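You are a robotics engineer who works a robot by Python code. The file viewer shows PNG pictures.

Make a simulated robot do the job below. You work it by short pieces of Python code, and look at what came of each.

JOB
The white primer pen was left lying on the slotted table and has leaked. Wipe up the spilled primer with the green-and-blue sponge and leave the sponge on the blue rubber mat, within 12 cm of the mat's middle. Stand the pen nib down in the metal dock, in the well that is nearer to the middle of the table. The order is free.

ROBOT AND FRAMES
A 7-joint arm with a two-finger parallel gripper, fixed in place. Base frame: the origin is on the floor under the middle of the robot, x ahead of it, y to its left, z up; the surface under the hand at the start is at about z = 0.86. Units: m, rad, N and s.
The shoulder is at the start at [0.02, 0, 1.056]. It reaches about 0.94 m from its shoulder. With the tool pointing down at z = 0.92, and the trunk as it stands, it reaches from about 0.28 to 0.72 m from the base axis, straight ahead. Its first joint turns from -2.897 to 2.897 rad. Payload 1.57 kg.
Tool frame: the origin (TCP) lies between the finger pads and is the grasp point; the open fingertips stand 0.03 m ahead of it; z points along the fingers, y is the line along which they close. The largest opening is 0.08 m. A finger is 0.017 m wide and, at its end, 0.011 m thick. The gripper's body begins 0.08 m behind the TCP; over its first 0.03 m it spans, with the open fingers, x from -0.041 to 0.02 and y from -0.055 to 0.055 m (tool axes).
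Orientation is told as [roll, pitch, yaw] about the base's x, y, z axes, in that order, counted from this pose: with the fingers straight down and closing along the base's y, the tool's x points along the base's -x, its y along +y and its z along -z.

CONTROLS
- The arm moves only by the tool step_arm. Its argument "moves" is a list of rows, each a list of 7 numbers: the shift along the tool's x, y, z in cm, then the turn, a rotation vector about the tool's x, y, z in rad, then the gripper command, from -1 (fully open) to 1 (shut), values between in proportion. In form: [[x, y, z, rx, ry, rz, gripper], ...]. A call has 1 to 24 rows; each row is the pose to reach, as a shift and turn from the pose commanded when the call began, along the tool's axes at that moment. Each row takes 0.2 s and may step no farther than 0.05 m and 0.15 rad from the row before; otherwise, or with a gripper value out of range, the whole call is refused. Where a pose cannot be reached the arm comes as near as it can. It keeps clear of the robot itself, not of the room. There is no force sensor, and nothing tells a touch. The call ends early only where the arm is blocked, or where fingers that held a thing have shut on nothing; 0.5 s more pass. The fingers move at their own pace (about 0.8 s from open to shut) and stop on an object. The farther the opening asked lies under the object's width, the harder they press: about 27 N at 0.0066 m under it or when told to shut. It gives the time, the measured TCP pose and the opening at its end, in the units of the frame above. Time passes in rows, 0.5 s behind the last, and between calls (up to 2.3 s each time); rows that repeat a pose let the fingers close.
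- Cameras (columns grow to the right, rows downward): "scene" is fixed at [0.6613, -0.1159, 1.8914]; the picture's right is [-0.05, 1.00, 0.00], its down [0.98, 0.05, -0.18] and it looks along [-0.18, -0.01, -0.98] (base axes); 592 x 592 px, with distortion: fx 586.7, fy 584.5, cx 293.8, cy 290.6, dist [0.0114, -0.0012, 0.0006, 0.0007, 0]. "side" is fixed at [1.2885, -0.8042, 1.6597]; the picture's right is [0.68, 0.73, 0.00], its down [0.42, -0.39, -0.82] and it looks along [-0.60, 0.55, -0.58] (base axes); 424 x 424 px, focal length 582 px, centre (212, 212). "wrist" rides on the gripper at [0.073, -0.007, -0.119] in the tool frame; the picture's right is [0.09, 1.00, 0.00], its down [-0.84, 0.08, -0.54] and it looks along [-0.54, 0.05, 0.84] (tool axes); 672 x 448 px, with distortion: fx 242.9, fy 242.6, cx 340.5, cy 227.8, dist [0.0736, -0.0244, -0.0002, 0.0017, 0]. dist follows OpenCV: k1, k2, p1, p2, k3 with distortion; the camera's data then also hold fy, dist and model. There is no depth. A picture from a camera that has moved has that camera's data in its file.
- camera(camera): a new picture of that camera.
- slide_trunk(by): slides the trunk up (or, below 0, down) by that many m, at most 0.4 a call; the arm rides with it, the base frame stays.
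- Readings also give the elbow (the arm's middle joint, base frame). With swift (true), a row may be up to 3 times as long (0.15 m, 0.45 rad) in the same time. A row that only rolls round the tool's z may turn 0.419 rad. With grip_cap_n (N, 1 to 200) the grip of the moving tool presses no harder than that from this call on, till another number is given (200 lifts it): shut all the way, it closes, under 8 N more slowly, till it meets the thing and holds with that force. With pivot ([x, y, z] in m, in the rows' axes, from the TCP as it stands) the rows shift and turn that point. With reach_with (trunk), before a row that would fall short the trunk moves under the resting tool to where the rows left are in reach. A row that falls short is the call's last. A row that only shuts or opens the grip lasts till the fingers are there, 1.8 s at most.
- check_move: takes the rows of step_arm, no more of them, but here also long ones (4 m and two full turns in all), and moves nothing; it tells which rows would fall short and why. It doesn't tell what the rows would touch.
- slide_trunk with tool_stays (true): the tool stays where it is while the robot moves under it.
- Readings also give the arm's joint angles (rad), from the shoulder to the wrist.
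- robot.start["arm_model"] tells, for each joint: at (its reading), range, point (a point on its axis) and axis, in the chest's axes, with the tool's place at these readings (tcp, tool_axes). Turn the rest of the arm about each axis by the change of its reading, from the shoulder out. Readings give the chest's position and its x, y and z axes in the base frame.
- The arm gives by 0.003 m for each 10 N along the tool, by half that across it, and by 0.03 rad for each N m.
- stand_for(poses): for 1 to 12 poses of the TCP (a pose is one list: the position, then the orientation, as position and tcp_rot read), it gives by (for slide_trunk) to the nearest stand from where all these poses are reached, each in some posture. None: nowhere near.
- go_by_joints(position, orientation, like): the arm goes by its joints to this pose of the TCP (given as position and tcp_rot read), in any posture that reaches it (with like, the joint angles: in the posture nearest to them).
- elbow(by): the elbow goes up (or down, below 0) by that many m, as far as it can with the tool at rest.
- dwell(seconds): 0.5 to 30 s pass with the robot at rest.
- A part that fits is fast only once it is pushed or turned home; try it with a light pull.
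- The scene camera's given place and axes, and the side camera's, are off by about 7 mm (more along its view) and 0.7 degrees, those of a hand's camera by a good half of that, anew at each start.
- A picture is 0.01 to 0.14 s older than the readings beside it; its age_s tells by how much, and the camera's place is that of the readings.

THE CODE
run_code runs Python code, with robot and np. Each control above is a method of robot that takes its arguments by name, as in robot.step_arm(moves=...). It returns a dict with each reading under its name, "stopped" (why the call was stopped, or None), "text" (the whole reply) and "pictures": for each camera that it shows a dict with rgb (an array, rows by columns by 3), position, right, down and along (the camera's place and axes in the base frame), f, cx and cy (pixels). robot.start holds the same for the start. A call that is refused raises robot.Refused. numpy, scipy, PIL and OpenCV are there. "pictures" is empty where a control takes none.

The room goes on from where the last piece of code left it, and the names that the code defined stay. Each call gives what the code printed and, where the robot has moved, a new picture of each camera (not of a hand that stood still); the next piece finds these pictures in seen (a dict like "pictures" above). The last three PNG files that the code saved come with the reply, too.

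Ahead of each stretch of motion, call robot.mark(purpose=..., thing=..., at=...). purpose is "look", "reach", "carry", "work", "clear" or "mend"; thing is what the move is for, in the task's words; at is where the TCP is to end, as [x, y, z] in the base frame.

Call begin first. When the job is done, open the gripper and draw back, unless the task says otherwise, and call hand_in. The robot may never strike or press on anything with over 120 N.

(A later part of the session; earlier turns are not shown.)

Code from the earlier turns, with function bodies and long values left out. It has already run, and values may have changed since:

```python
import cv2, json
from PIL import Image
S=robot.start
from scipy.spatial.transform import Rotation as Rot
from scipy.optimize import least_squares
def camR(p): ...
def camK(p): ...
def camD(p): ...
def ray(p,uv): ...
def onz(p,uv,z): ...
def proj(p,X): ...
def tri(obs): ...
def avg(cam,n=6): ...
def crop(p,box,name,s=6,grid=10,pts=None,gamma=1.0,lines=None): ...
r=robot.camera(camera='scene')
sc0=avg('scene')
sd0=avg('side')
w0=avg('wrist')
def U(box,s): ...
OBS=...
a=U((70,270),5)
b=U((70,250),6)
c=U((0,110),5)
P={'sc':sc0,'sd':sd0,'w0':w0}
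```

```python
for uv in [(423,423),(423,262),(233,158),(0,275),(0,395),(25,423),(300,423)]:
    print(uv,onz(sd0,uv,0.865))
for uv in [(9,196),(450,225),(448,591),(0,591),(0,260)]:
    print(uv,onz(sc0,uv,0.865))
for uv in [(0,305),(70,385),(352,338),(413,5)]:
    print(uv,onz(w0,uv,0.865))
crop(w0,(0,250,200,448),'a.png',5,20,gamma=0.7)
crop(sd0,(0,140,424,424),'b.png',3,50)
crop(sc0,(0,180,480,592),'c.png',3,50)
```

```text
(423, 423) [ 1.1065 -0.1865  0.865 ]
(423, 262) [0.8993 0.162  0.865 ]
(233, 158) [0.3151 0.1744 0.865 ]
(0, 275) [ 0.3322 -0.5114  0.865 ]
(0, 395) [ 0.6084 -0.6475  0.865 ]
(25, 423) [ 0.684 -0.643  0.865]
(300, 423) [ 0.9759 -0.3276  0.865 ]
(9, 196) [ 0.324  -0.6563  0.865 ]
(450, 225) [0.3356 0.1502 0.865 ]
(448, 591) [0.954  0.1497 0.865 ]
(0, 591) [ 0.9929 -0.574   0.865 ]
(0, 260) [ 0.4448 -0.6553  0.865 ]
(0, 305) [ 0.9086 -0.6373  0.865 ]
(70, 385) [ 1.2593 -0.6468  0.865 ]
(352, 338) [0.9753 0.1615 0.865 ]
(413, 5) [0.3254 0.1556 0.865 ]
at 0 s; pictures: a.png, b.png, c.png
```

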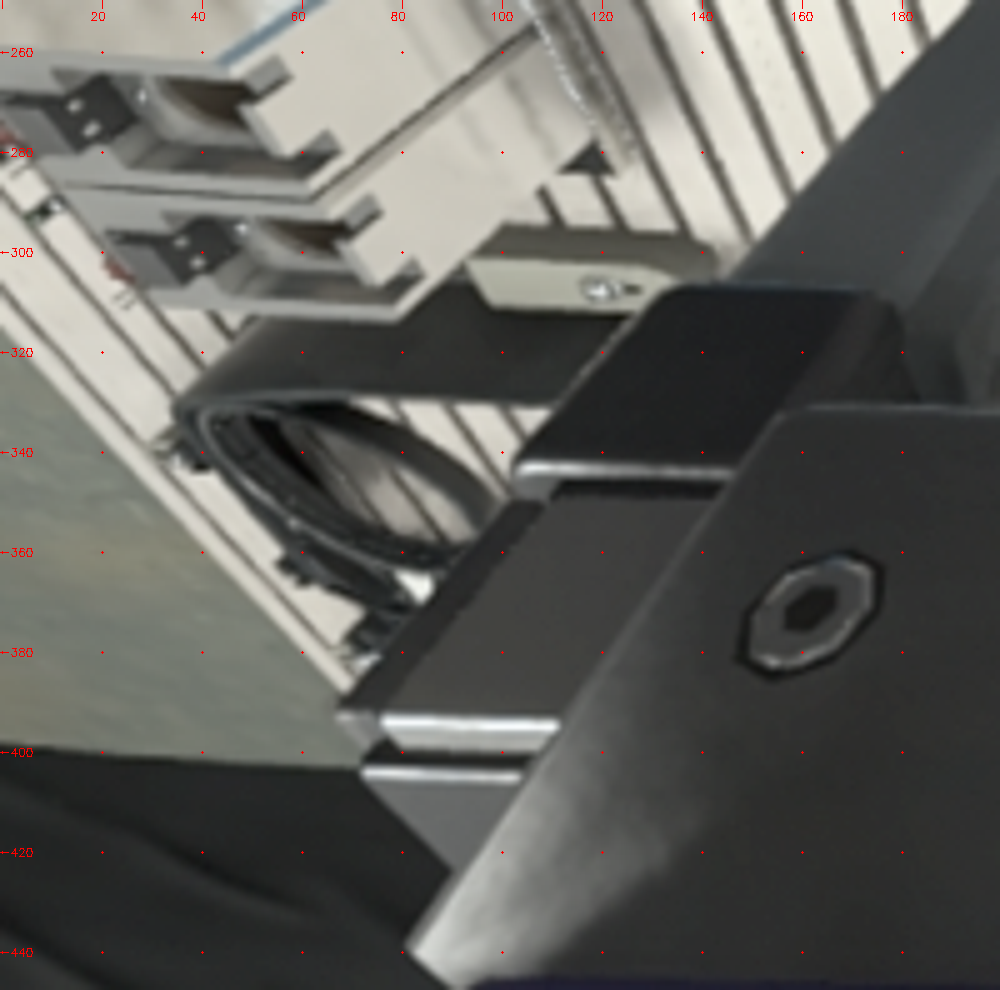

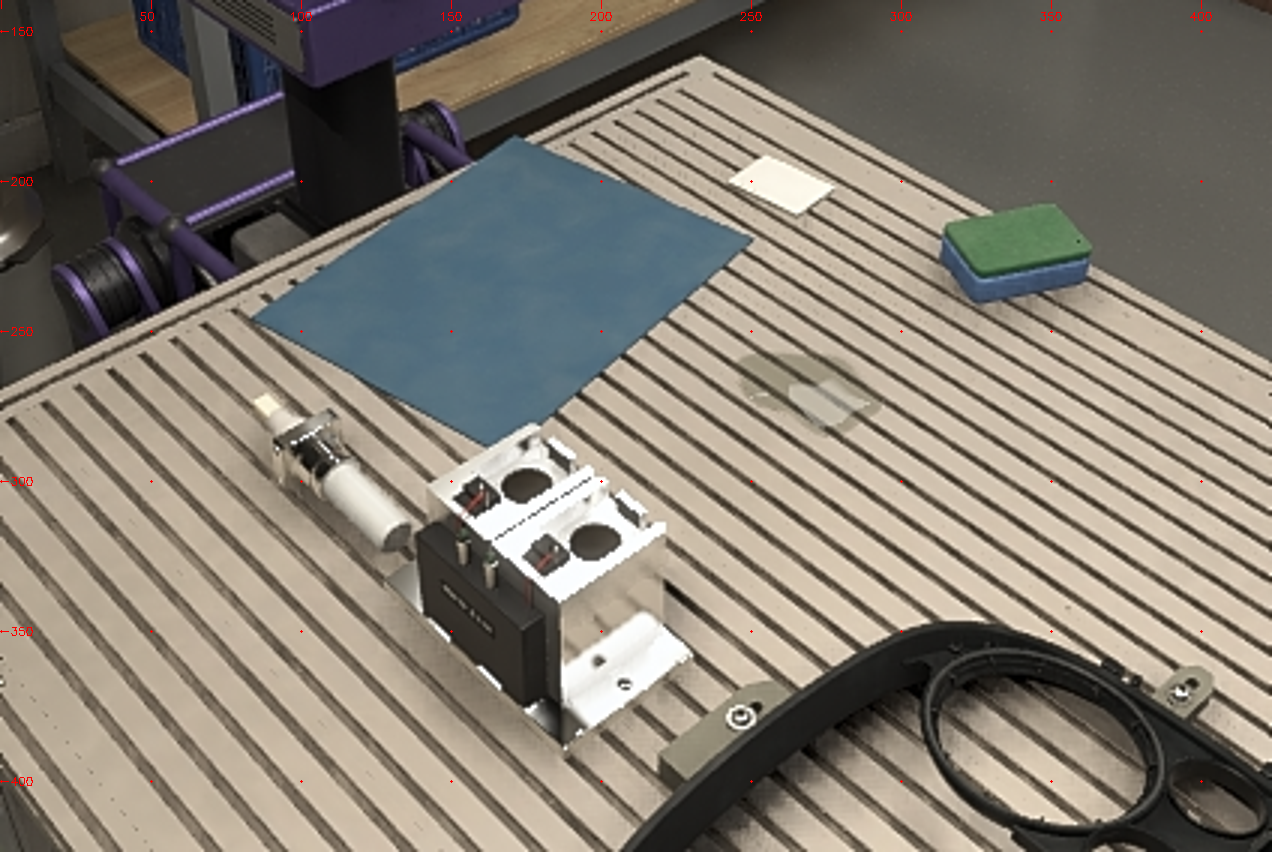

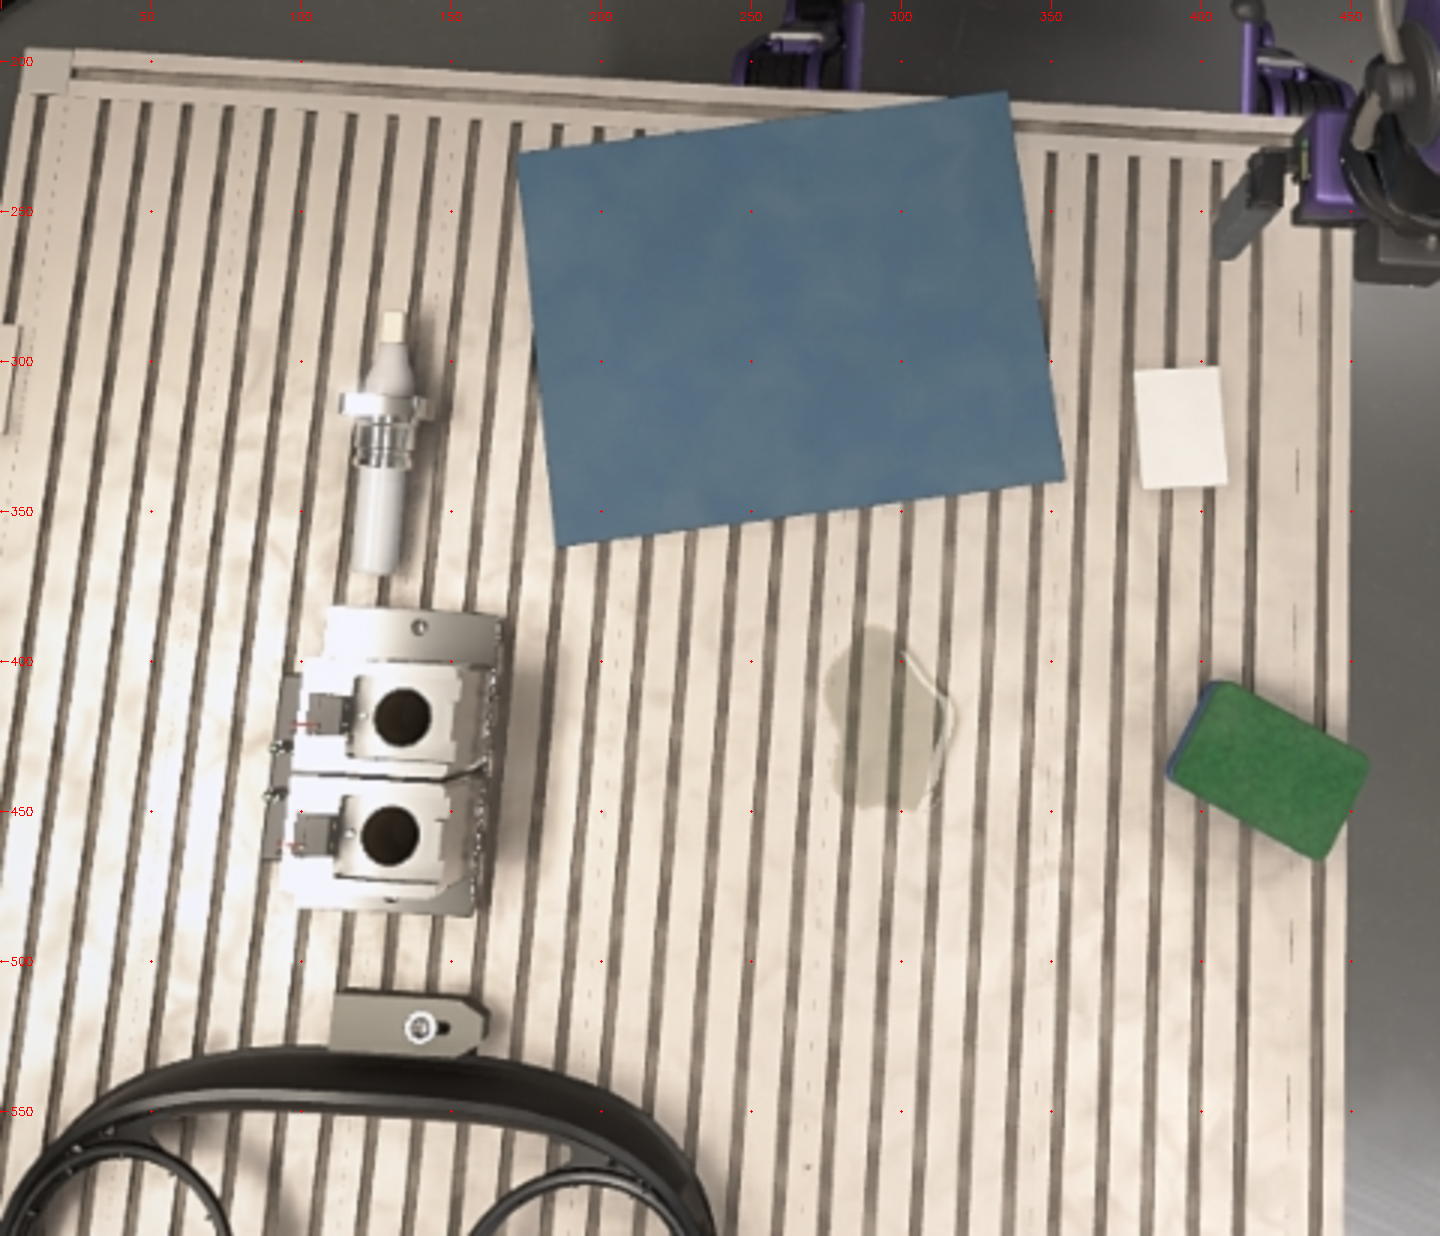

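```python
PLANE={k:0.0 for k in ['s1','s2','s3','s4','s5','s6']}
GROUP={'matA':'mat','matB':'mat','matC':'mat','matD':'mat','c1':'card','c2':'card','c3':'card','c4':'card'}
for k in PLANE: GROUP[k]='table'
def adj(p,d):
    q=dict(p);R=camR(p)
    q['position']=np.array(p['position'])+R.T@d[:3]
    R2=Rot.from_rotvec(d[3:6]).as_matrix().T@R
    q['right'],q['down'],q['along']=R2
    return q
def BA(verbose=True,extra=None,sig=0.4):
    names=list(OBS); groups=sorted(set(GROUP.values())); ws=[n for n in P if n[0]=='w']
    X0=np.array([tri([(P[n],np.array(uv)) for n,uv in OBS[k].items()])[0] for k in names])
    x0=np.r_[np.zeros(18),np.zeros(6*len(ws)),[np.mean([X0[i,2] for i,k in enumerate(names) if GROUP.get(k)==g]) for g in groups],X0.ravel()]
    per={n:([i for i,k in enumerate(names) if n in OBS[k]],np.array([OBS[k][n] for k in names if n in OBS[k]])) for n in P}
    def un(x):
        C={'sc':adj(P['sc'],x[:6]),'sd':adj(P['sd'],x[6:12])}
        for j,n in enumerate(ws): C[n]=adj(P[n],x[12:18]+x[18+6*j:24+6*j])
        o=18+6*len(ws)
        return C,dict(zip(groups,x[o:o+len(groups)])),x[o+len(groups):].reshape(-1,3)
    pr=np.array([.005,.005,.008,.008,.008,.008])
    def f(x):
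        C,G,X=un(x); r=[x[:6]/pr,x[6:12]/pr,x[12:18]/(pr*.55),(x[18:18+6*len(ws)].reshape(-1,6)/[.0008,.0008,.0008,.002,.002,.002]).ravel()]
        for n,(idx,uv) in per.items():
            if len(idx): r.append(((proj(C[n],X[idx])-uv)/sig).ravel())
        r.append([(X[i,2]-G[GROUP[k]])/.0002 for i,k in enumerate(names) if k in GROUP])
        r.append([(G['table']-0.86)/0.005])
        if extra: r.append(extra(C,G,dict(zip(names,X)),x))
        return np.concatenate(r)
    s=least_squares(f,x0,x_scale=0.001,loss='soft_l1',f_scale=2)
    C,G,X=un(s.x); cov=np.linalg.inv(s.jac.T@s.jac); sdv=np.sqrt(np.diag(cov)); o=18+6*len(ws)
    if verbose:
        print('cost',s.cost);print(s.x[:o].reshape(-1,6));print('sd he',sdv[12:18]);print(G,sdv[o:o+len(groups)])
        for i,k in enumerate(names): print(k,X[i],sdv[o+len(groups)+3*i:][:3],{n:tuple(np.round(proj(C[n],X[i])-uv,1).tolist()) for n,uv in OBS[k].items()})
    return C,G,dict(zip(names,X)),s.x
C,G,X,xs=BA()
crop(sc0,(380,395,465,475),'a.png',12,10)
crop(w0,(300,228,380,295),'b.png',12,10)
crop(sd0,(303,198,373,250),'c.png',14,10)
```

```text
cost 7.236677676484851
[[ 0.002   0.0009  0.0003  0.0002  0.0038  0.0011]
 [-0.0051 -0.0016 -0.0031 -0.0091 -0.0002 -0.0002]
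 [ 0.0004  0.      0.0036 -0.0002  0.0042 -0.0029]
 [ 0.      0.      0.0001 -0.      0.0008 -0.0006]]
sd he [0.0026 0.0025 0.0034 0.0039 0.0035 0.0034]
{'card': np.float64(0.8660407987714613), 'mat': np.float64(0.8634511284254487), 'table': np.float64(0.8619686380440761)} [0.0034 0.0034 0.0035]
matA [ 0.3737 -0.3465  0.8634] [0.0037 0.0034 0.0034] {'sc': (-0.1, -0.0), 'sd': (0.1, -0.0)}
matB [ 0.3178 -0.0515  0.8635] [0.0038 0.003  0.0034] {'sc': (0.2, -0.1), 'sd': (-0.1, 0.6)}
matC [ 0.5539 -0.0084  0.8634] [0.0033 0.0029 0.0034] {'sc': (0.1, -0.0), 'sd': (0.2, -0.2), 'w0': (-0.3, 0.0)}
matD [ 0.6091 -0.3021  0.8635] [0.0034 0.0033 0.0034] {'sc': (-0.1, -0.1), 'w0': (0.1, 0.1)}
c1 [0.4873 0.0289 0.8661] [0.0034 0.0029 0.0034] {'sc': (-0.1, 0.0), 'sd': (-0.1, 0.1), 'w0': (0.2, -0.0)}
c2 [0.4824 0.0788 0.866 ] [0.0034 0.003  0.0034] {'sc': (0.2, 0.0), 'sd': (0.0, -0.1), 'w0': (-0.2, -0.0)}
c3 [0.5524 0.0856 0.866 ] [0.0034 0.003  0.0034] {'sc': (0.1, 0.1), 'sd': (-0.1, -0.0), 'w0': (-0.1, -0.0)}
c4 [0.5572 0.0362 0.866 ] [0.0034 0.0029 0.0034] {'sc': (-0.0, -0.2), 'sd': (0.3, -0.0), 'w0': (-0.1, 0.0)}
s1 [ 0.3545 -0.0235  0.862 ] [0.0035 0.0029 0.0035] {'sc': (-0.1, -0.1), 'sd': (-0.0, -0.2), 'w0': (0.0, 0.0)}
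s2 [0.3547 0.0013 0.862 ] [0.0035 0.0029 0.0035] {'sc': (0.1, -0.0), 'sd': (-0.1, -0.2), 'w0': (-0.0, 0.1)}
s3 [0.3549 0.0263 0.862 ] [0.0036 0.003  0.0035] {'sc': (0.0, 0.1), 'sd': (-0.2, -0.0), 'w0': (0.0, 0.0)}
s4 [0.3548 0.0513 0.862 ] [0.0036 0.003  0.0035] {'sc': (-0.2, -0.0), 'sd': (0.1, 0.0), 'w0': (0.1, 0.0)}
s5 [0.3548 0.0763 0.862 ] [0.0036 0.003  0.0035] {'sc': (-0.2, 0.1), 'sd': (0.1, 0.1), 'w0': (0.1, -0.1)}
s6 [0.355  0.1011 0.862 ] [0.0036 0.0031 0.0035] {'sd': (0.1, 0.1), 'w0': (-0.0, -0.0)}
well1 [ 0.7064 -0.3601  0.945 ] [0.0034 0.0033 0.0032] {'sc': (0.0, 0.0), 'sd': (-0.1, -0.0)}
well2 [ 0.7665 -0.3604  0.9448] [0.0035 0.0033 0.0032] {'sc': (0.1, 0.1), 'sd': (-0.2, -0.0)}
nib [ 0.4794 -0.4028  0.8904] [0.0035 0.0035 0.0035] {'sc': (0.1, 0.1), 'sd': (-0.1, -0.0)}
screw1 [ 0.6595 -0.3758  0.8686] [0.0035 0.0035 0.0036] {'sc': (0.1, 0.2), 'w0': (-0.1, -0.1)}
clamp [ 0.8724 -0.3495  0.8817] [0.0038 0.0034 0.0034] {'sc': (-0.2, -0.2), 'sd': (0.0, -0.0), 'w0': (0.2, 0.2)}
at 0 s; pictures: a.png, b.png, c.png
```

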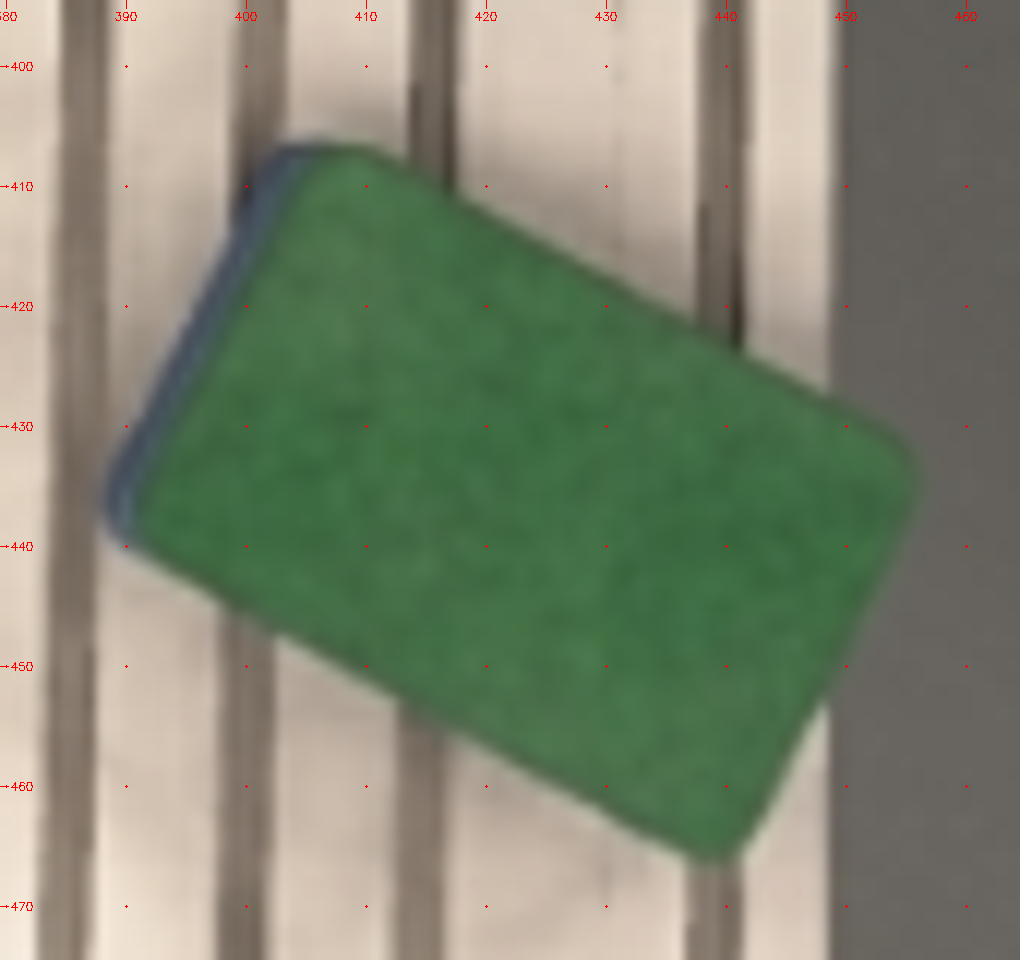

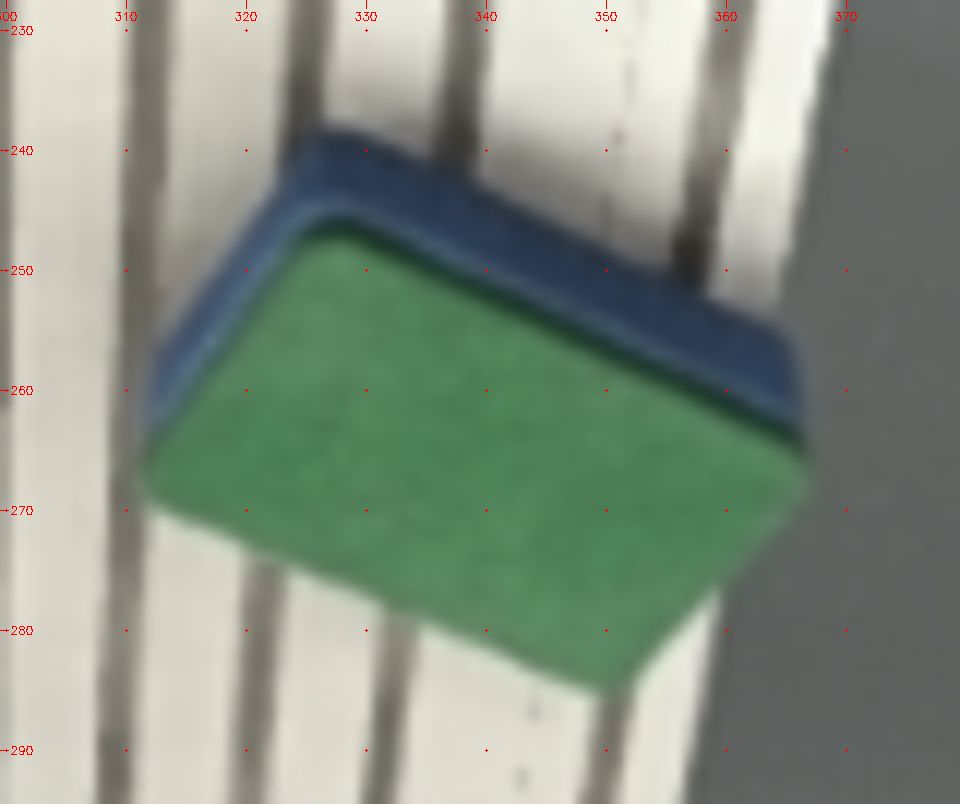

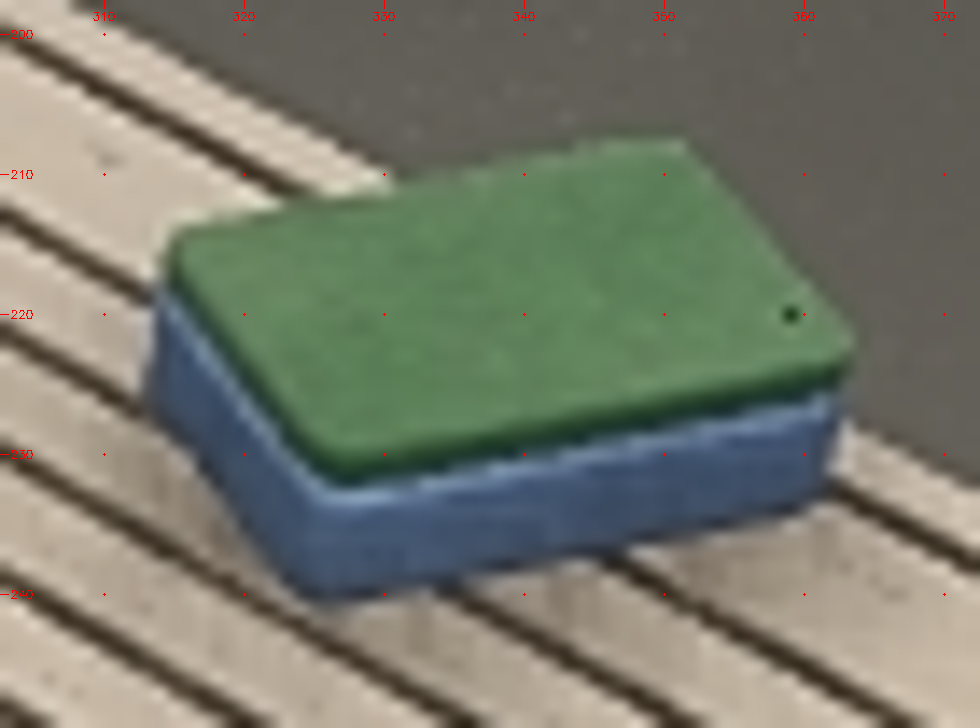

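```python
sp_sc=[(406.7,404.8), (457.5,432), (440.5,468.3), (389.5,440)]
sp_w=[(326,245.5), (368,266), (350.5,286.5), (310,268.3)]
sp_sd=[(314,214.2), (350.5,206.8), (364.5,222.5), (325.5,230.7)]
SP=[]
for u1,u2,u3 in zip(sp_sc,sp_w,sp_sd):
    x,e=tri([(C['sc'],np.array(u1)),(C['w0'],np.array(u2)),(C['sd'],np.array(u3))]);print(x,e);SP.append(x)
SP=np.array(SP);spc=SP.mean(0);l=(SP[1]-SP[0]+SP[2]-SP[3])/2;w=(SP[3]-SP[0]+SP[2]-SP[1])/2
print(spc,np.linalg.norm(l),np.linalg.norm(w),np.degrees(np.arctan2(l[1],l[0])),np.degrees(np.arctan2(w[1],w[0])))
a=U((160,190),4)
spill=onz(C['sc'],[a(*q) for q in [(520,792),(555,800),(590,845),(625,880),(636,915),(622,980),(612,1025),(590,1042),(500,1037),(475,1015),(468,970),(472,925),(459,880),(470,835)]],0.862)
print(spill, spill.min(0),spill.max(0))
matc=np.mean([X[k] for k in['matA','matB','matC','matD']],0);print(matc)
AM=S['arm_model'];q0=np.array(AM['at']);QR=np.array(AM['range'])
def fk(q,chest=(0,0,1.056),allp=False):
    R=np.eye(3);t=np.zeros(3);pts=[]
    for i in range(7):
        ax=np.array(AM['axis'][i]);ax/=np.linalg.norm(ax);p=np.array(AM['point'][i])
        pts.append(R@p+t+chest)
        Ri=Rot.from_rotvec(ax*(q[i]-q0[i])).as_matrix()
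        t=t+R@(p-Ri@p);R=R@Ri
    out=R@np.array(AM['tcp'])+t+chest,R@np.array(AM['tool_axes']).T
    return (*out,np.array(pts)) if allp else out
R0=np.diag([-1.,1,-1])
def rpy2R(r): return Rot.from_euler('xyz',r).as_matrix()@R0
def R2rpy(R): return Rot.from_matrix(R@R0.T).as_euler('xyz')
def ik(p,R,qi,chest=(0,0,1.056)):
    def f(q):
        a,b=fk(q,chest);return np.r_[(a-p)*10,Rot.from_matrix(b@R.T).as_rotvec()*3,(q-qi)*0.01]
    s=least_squares(f,np.clip(qi,QR[:,0]+1e-3,QR[:,1]-1e-3),bounds=QR.T);a,b=fk(s.x,chest)
    return s.x,np.linalg.norm(a-p),np.linalg.norm(Rot.from_matrix(b@R.T).as_rotvec())
for p,r in [([spc[0],spc[1],0.90],[0,0,1.08]),([spc[0],spc[1],0.96],[0,0,1.08]),([0.73,-0.11,0.90],[0,0,1.08])]:
    print(p,ik(np.array(p),rpy2R(r),q0), robot.stand_for(poses=[list(map(float,p))+r])['text'])
crop(sc0,(260,375,335,465),'a.png',10,10)
```

```text
[0.6621 0.0794 0.891 ] [array([0.5, 0. ]), array([0.2, 0.6]), array([-0.7,  0.3])]
[0.7018 0.163  0.8924] [array([ 0., -0.]), array([0.2, 0.2]), array([-0.2,  0.1])]
[0.7602 0.1355 0.8929] [array([ 0.3, -0.7]), array([-0.1,  0.5]), array([0. , 0.4])]
[0.7195 0.0513 0.8914] [array([ 0.1, -0.9]), array([-0.2,  0.4]), array([0.3, 0.3])]
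[0.7109 0.1073 0.8919] 0.09305936877982657 0.06426664233991783 64.37679345284536 -25.66901837482347
[[ 0.6436 -0.1184  0.862 ]
 [ 0.6462 -0.1032  0.862 ]
 [ 0.6646 -0.0871  0.862 ]
 [ 0.6786 -0.0714  0.862 ]
 [ 0.693  -0.066   0.862 ]
 [ 0.7204 -0.0708  0.862 ]
 [ 0.7393 -0.0742  0.862 ]
 [ 0.7468 -0.0832  0.862 ]
 [ 0.7467 -0.1214  0.862 ]
 [ 0.7382 -0.1325  0.862 ]
 [ 0.7197 -0.1366  0.862 ]
 [ 0.7009 -0.1359  0.862 ]
 [ 0.6823 -0.1426  0.862 ]
 [ 0.6631 -0.139   0.862 ]] [ 0.6436 -0.1426  0.862 ] [ 0.7468 -0.066   0.862 ]
[ 0.4636 -0.1771  0.8635]
[np.float64(0.7108967646512135), np.float64(0.10729212446682726), 0.9] (array([-0.1098,  1.202 ,  0.1636,  0.5555, -0.155 ,  1.3908, -0.8827]), np.float64(2.666571793747407e-05), np.float64(6.838199791351926e-05)) by: None
[np.float64(0.7108967646512135), np.float64(0.10729212446682726), 0.96] (array([-0.1293,  1.2035,  0.1315,  0.378 , -0.1228,  1.563 , -0.9021]), np.float64(6.137963536055902e-05), np.float64(0.00015439826097240816)) by: None
[0.73, -0.11, 0.9] (array([ 0.1652,  1.3745,  0.1135,  0.2044, -0.1116,  1.5509, -1.222 ]), np.float64(0.0052239738399290645), np.float64(0.013017553941231646)) by: None
at 0 s; pictures: scene, wrist, side, a.png
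```

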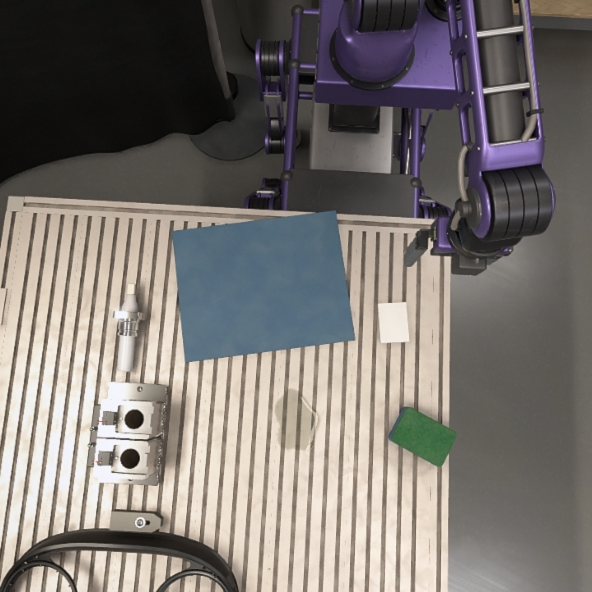

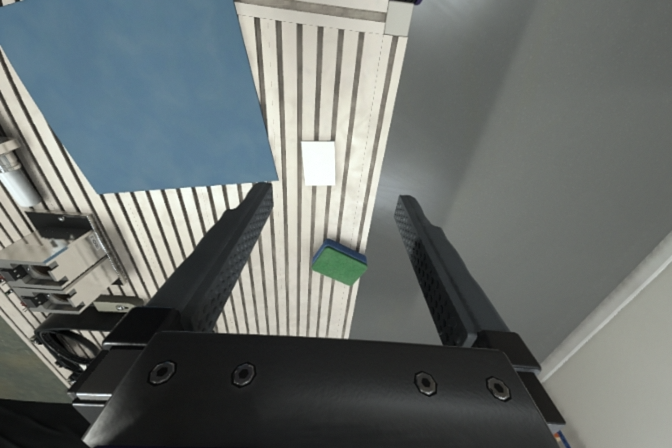

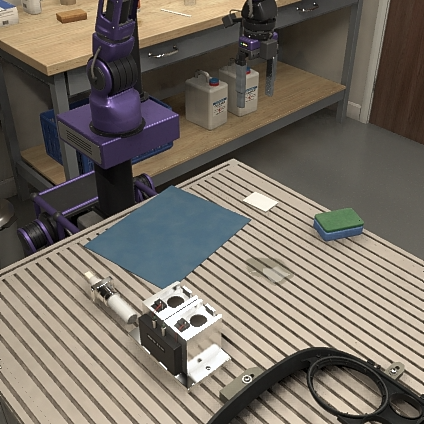

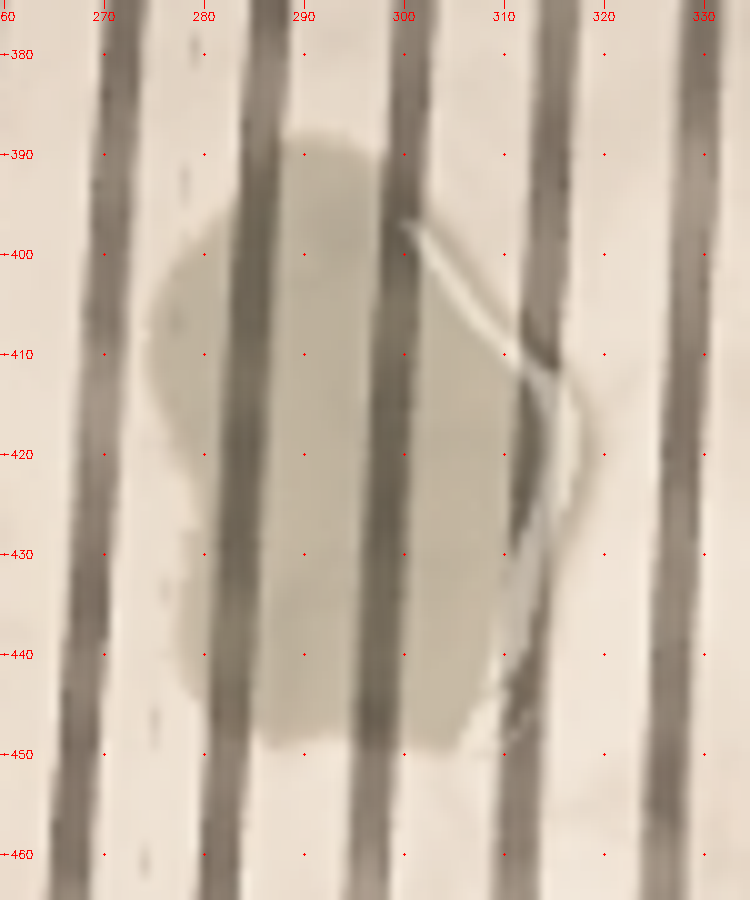

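```python
crop(w0,(220,170,290,240),'a.png',12,10,gamma=0.55)
crop(w0,(380,180,450,250),'b.png',12,10,gamma=0.55)
crop(sd0,(215,0,295,110),'c.png',9,10,gamma=0.7)
def toolpose(r): return np.array(r['position']),rpy2R(r['tcp_rot'])
p,R=toolpose(S)
for y in(-0.04,0.04):
    for x in (0.0085,-0.0085):
        print(x,y,proj(w0,p+R@[x,y,0.03]),proj(C['w0'],p+R@[x,y,0.03]),proj(C['sd'],p+R@[x,y,0.03]),proj(C['sc'],p+R@[x,y,0.03]))
print(R.T@(w0['position']-p), camR(w0)@R)
print(S['pictures']['wrist']['position'],w0['position'])
```

```text
0.0085 -0.04 [278.4458 182.5347] [275.1855 181.0837] [239.5253 105.3794] [412.1358 254.1643]
-0.0085 -0.04 [279.6837 205.5321] [276.5011 204.7145] [244.9805 107.8488] [411.9394 266.0411]
0.0085 0.04 [398.4189 192.5809] [398.0219 191.9431] [264.1877  95.0664] [469.8817 257.1351]
-0.0085 0.04 [393.0706 214.4928] [392.4487 214.3374] [269.6499  97.3753] [469.9049 269.0386]
[ 0.0737 -0.0054 -0.121 ] [[ 0.0908  0.9959 -0.0023]
 [-0.8375  0.0751 -0.5413]
 [-0.5389  0.0511  0.8408]]
[0.3903 0.0773 1.2496] [0.3903 0.0773 1.2496]
at 0 s; pictures: a.png, b.png, c.png
```

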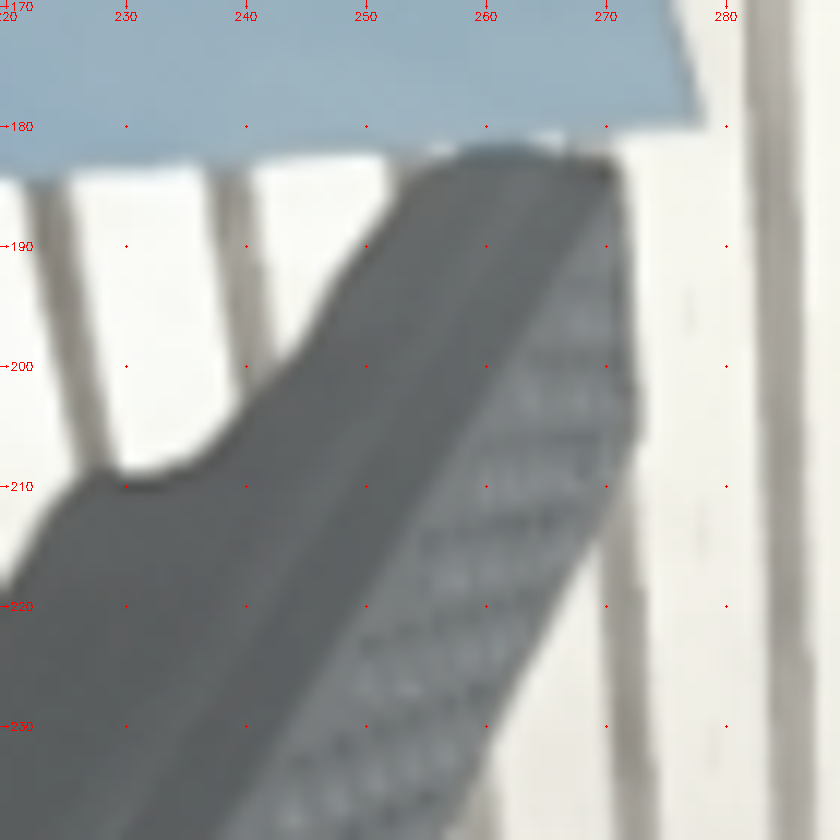

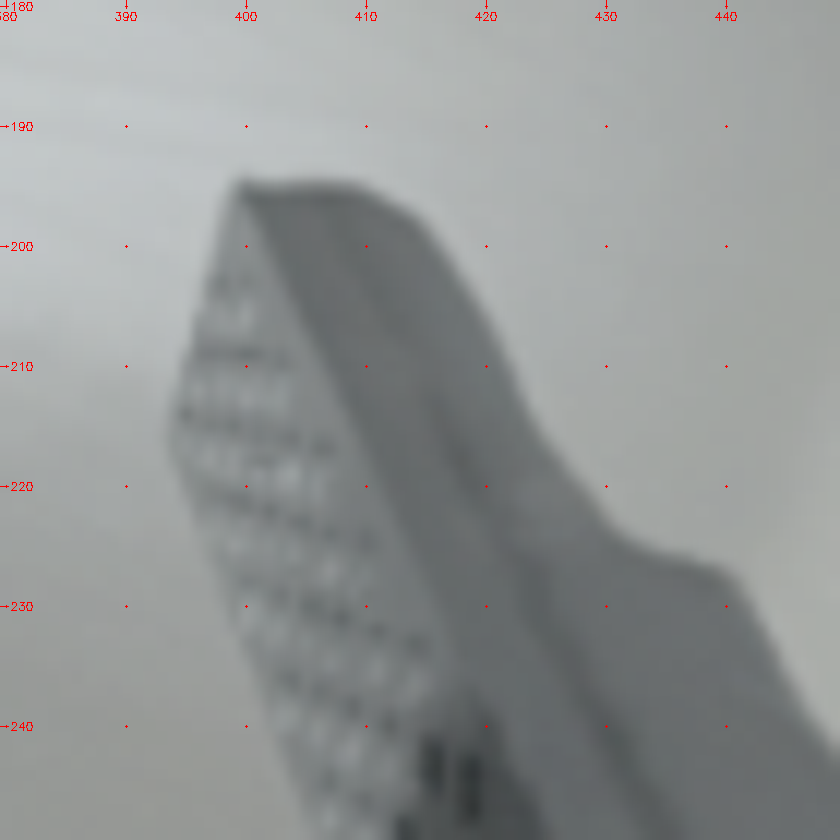

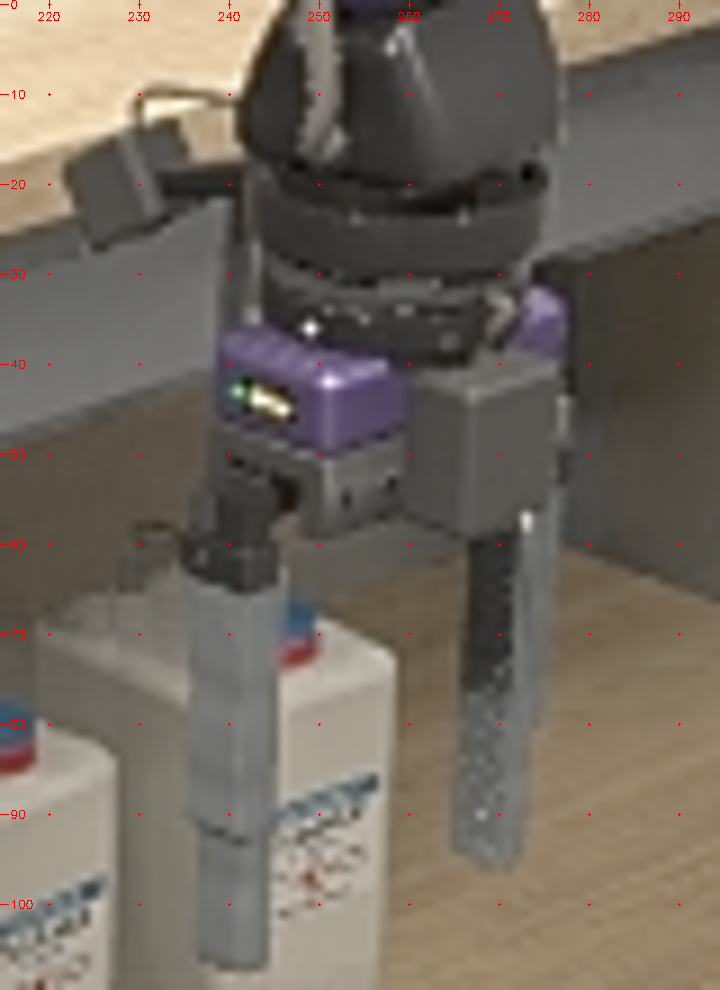

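```python
from scipy.spatial.transform import Slerp
from scipy.ndimage import gaussian_filter1d
CMD={'p':np.array([0.4636,0.0838,1.1294]),'R':R0.copy(),'g':-1.0}
LOG=[]
def row(p,R,g):
    return [*map(float,CMD['R'].T@(np.array(p)-CMD['p'])*100),*map(float,Rot.from_matrix(CMD['R'].T@R).as_rotvec()),float(np.clip(g,-1,1))]
def path(wps,v=0.18,w=0.6,blend=0.25,acc=0.4):
    """wps: (p,R,g[,speed]); corners rounded, eased at both ends"""
    W=[(CMD['p'],CMD['R'],CMD['g'])]+[(np.array(x[0],float),*x[1:]) for x in wps]
    T=[0]
    for a_,b_ in zip(W[:-1],W[1:]):
        T.append(T[-1]+max(np.linalg.norm(b_[0]-a_[0])/(b_[3] if len(b_)>3 else v),Rot.from_matrix(a_[1].T@b_[1]).magnitude()/w,0.05))
    T=np.array(T);dt=0.01;pad=acc
    t=np.arange(-pad,T[-1]+pad+dt,dt);tc=np.clip(t,0,T[-1])
    pp=np.array([np.interp(tc,T,[x[0][i] for x in W]) for i in range(3)]).T
    rv=(Rot.from_matrix(CMD['R']).inv()*Slerp(T,Rot.from_matrix([x[1] for x in W]))(tc)).as_rotvec()
    gg=np.interp(tc,T,[x[2] for x in W])
    k=np.hanning(int(2*pad/dt)+1);k/=k.sum()
    A=np.c_[pp,rv,gg];A=np.array([np.convolve(np.pad(c_,len(k)//2,mode='edge'),k,'valid') for c_ in A.T]).T
    t0,t1=-pad*.6,T[-1]+pad*.6
    n=int(np.ceil((t1-t0)/0.2));ts=np.linspace(t0,t1,n+1)[1:]
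    B=np.array([np.interp(ts,t,c_) for c_ in A.T]).T
    out=[(b_[:3],CMD['R']@Rot.from_rotvec(b_[3:6]).as_matrix(),b_[6]) for b_ in B]
    out[-1]=W[-1][:3]
    return out
def check(ps): return robot.check_move(moves=[row(*x) for x in ps])['text']
def run(ps,**kw):
    assert len(ps)<=24,len(ps)
    r=robot.step_arm(moves=[row(*x) for x in ps],**kw)
    CMD['p'],CMD['R'],CMD['g']=np.array(ps[-1][0]),ps[-1][1],ps[-1][2]
    p,R=toolpose(r);LOG.append((dict(CMD),r))
    print(r['text']);print('stopped',r['stopped'],'| err mm',(p-CMD['p'])*1000,'rot',Rot.from_matrix(R@CMD['R'].T).as_rotvec())
    return r
def gw(width): return 1-2*width/0.08
L=lambda p:[round(float(x),4) for x in p]
Rs=rpy2R([0,-np.radians(18),np.radians(64.4)])
pg=np.array([spc[0],spc[1],0.8815])-0.019*Rs[:,2]
ppre=pg-0.065*Rs[:,2]
ps=path([(ppre-0.03*Rs[:,2],Rs,-1),(ppre,Rs,-1,0.12)]);print(len(ps),check(ps),pg,ppre)
Rw=rpy2R([0,-np.radians(18),0])
print(check([(pg,Rs,-1),([0.75,-0.13,0.9],Rw,-1)]))
for x,pit in [(0.57,0),(0.583,0),(0.583,0.07),(0.595,0)]:
    print(x,pit,check([([0.46,-0.2,1.0],Rw,-1),([x,-0.40,0.96],rpy2R([0,pit,0]),-1),([x,-0.40,0.897],rpy2R([0,pit,0]),-1)]))
print(check([([0.57,-0.40,0.96],R0,-1),([0.57,-0.38,1.08],rpy2R([0,-0.8,0]),-1),([0.748,-0.36,1.08],rpy2R([0,-1.6,0]),-1),([0.748,-0.36,1.0],rpy2R([0,-1.6,0]),-1)]))
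```

```text
14 every row is in reach [0.7084 0.102  0.8996] [0.6997 0.0839 0.9614]
every row is in reach
0.57 0 every row is in reach
0.583 0 every row is in reach
0.583 0.07 every row is in reach
0.595 0 every row is in reach
every row is in reach
at 0 s; pictures: scene, wrist, side
```

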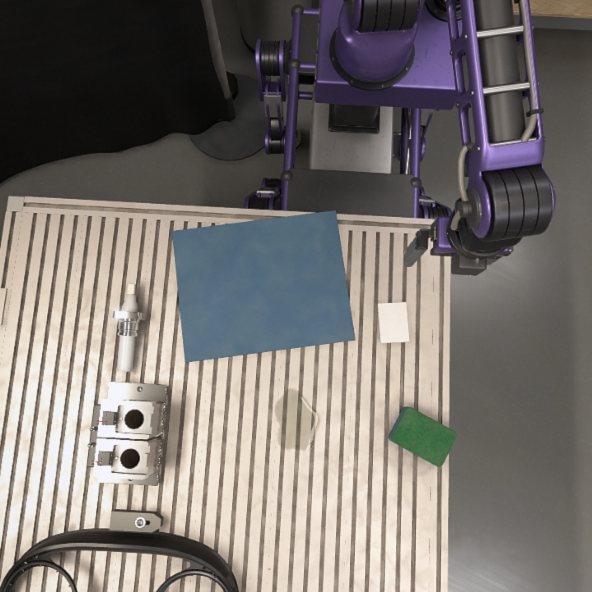

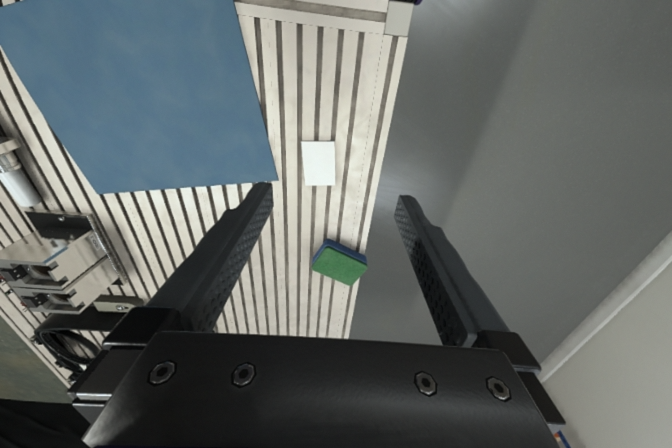

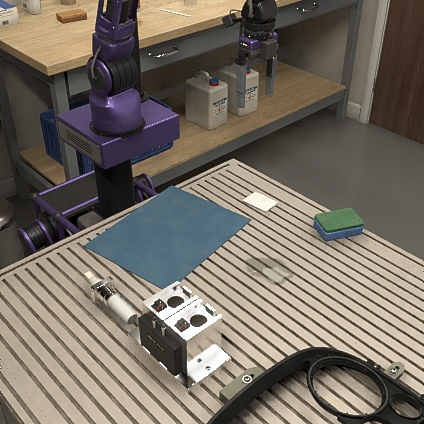

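```python
robot.mark(purpose='reach',thing='green-and-blue sponge',at=L(pg))
r1=run(ps)
w1=avg('wrist');sc1=avg('scene');sd1=avg('side')
print(w1['position'],CMD['R'].T@(w1['position']-CMD['p']));print(camR(w1)@CMD['R'])
w1a=adj(w1,xs[12:18])
crop(w1,(0,0,672,448),'a.png',2,50,pts=proj(w1a,SP))
```

```text
t: 3.2
position: [0.7005, 0.0856, 0.9617]
tcp_rot: [0.001, -0.312, 1.125]
gripper_width: 0.0798
joint angles: [0.103, 0.927, 0.298, 0.974, 0.04, 1.108, -1.08]
elbow: [0.3264, -0.02, 1.245]
joints allow a turn about the tool's z of: [4.363, -2.269]
trunk travel left (down, up): [-0.071, 0.044]
chest position: [-0.0004, 0.0003, 1.0559]
chest axes: [[1.0, 0.0, 0.0], [0.0, 1.0, 0.0], [0.0, 0.0, 1.0]]
stopped None | err mm [0.8191 1.7171 0.3113] rot [-0.0015  0.0018  0.0013]
[ 0.6594 -0.0147  1.0523] [ 0.073  -0.0063 -0.1193]
[[ 0.0938  0.9956 -0.0001]
 [-0.8373  0.0789 -0.541 ]
 [-0.5386  0.0508  0.841 ]]
at 3 s; pictures: scene, wrist, side, a.png
```

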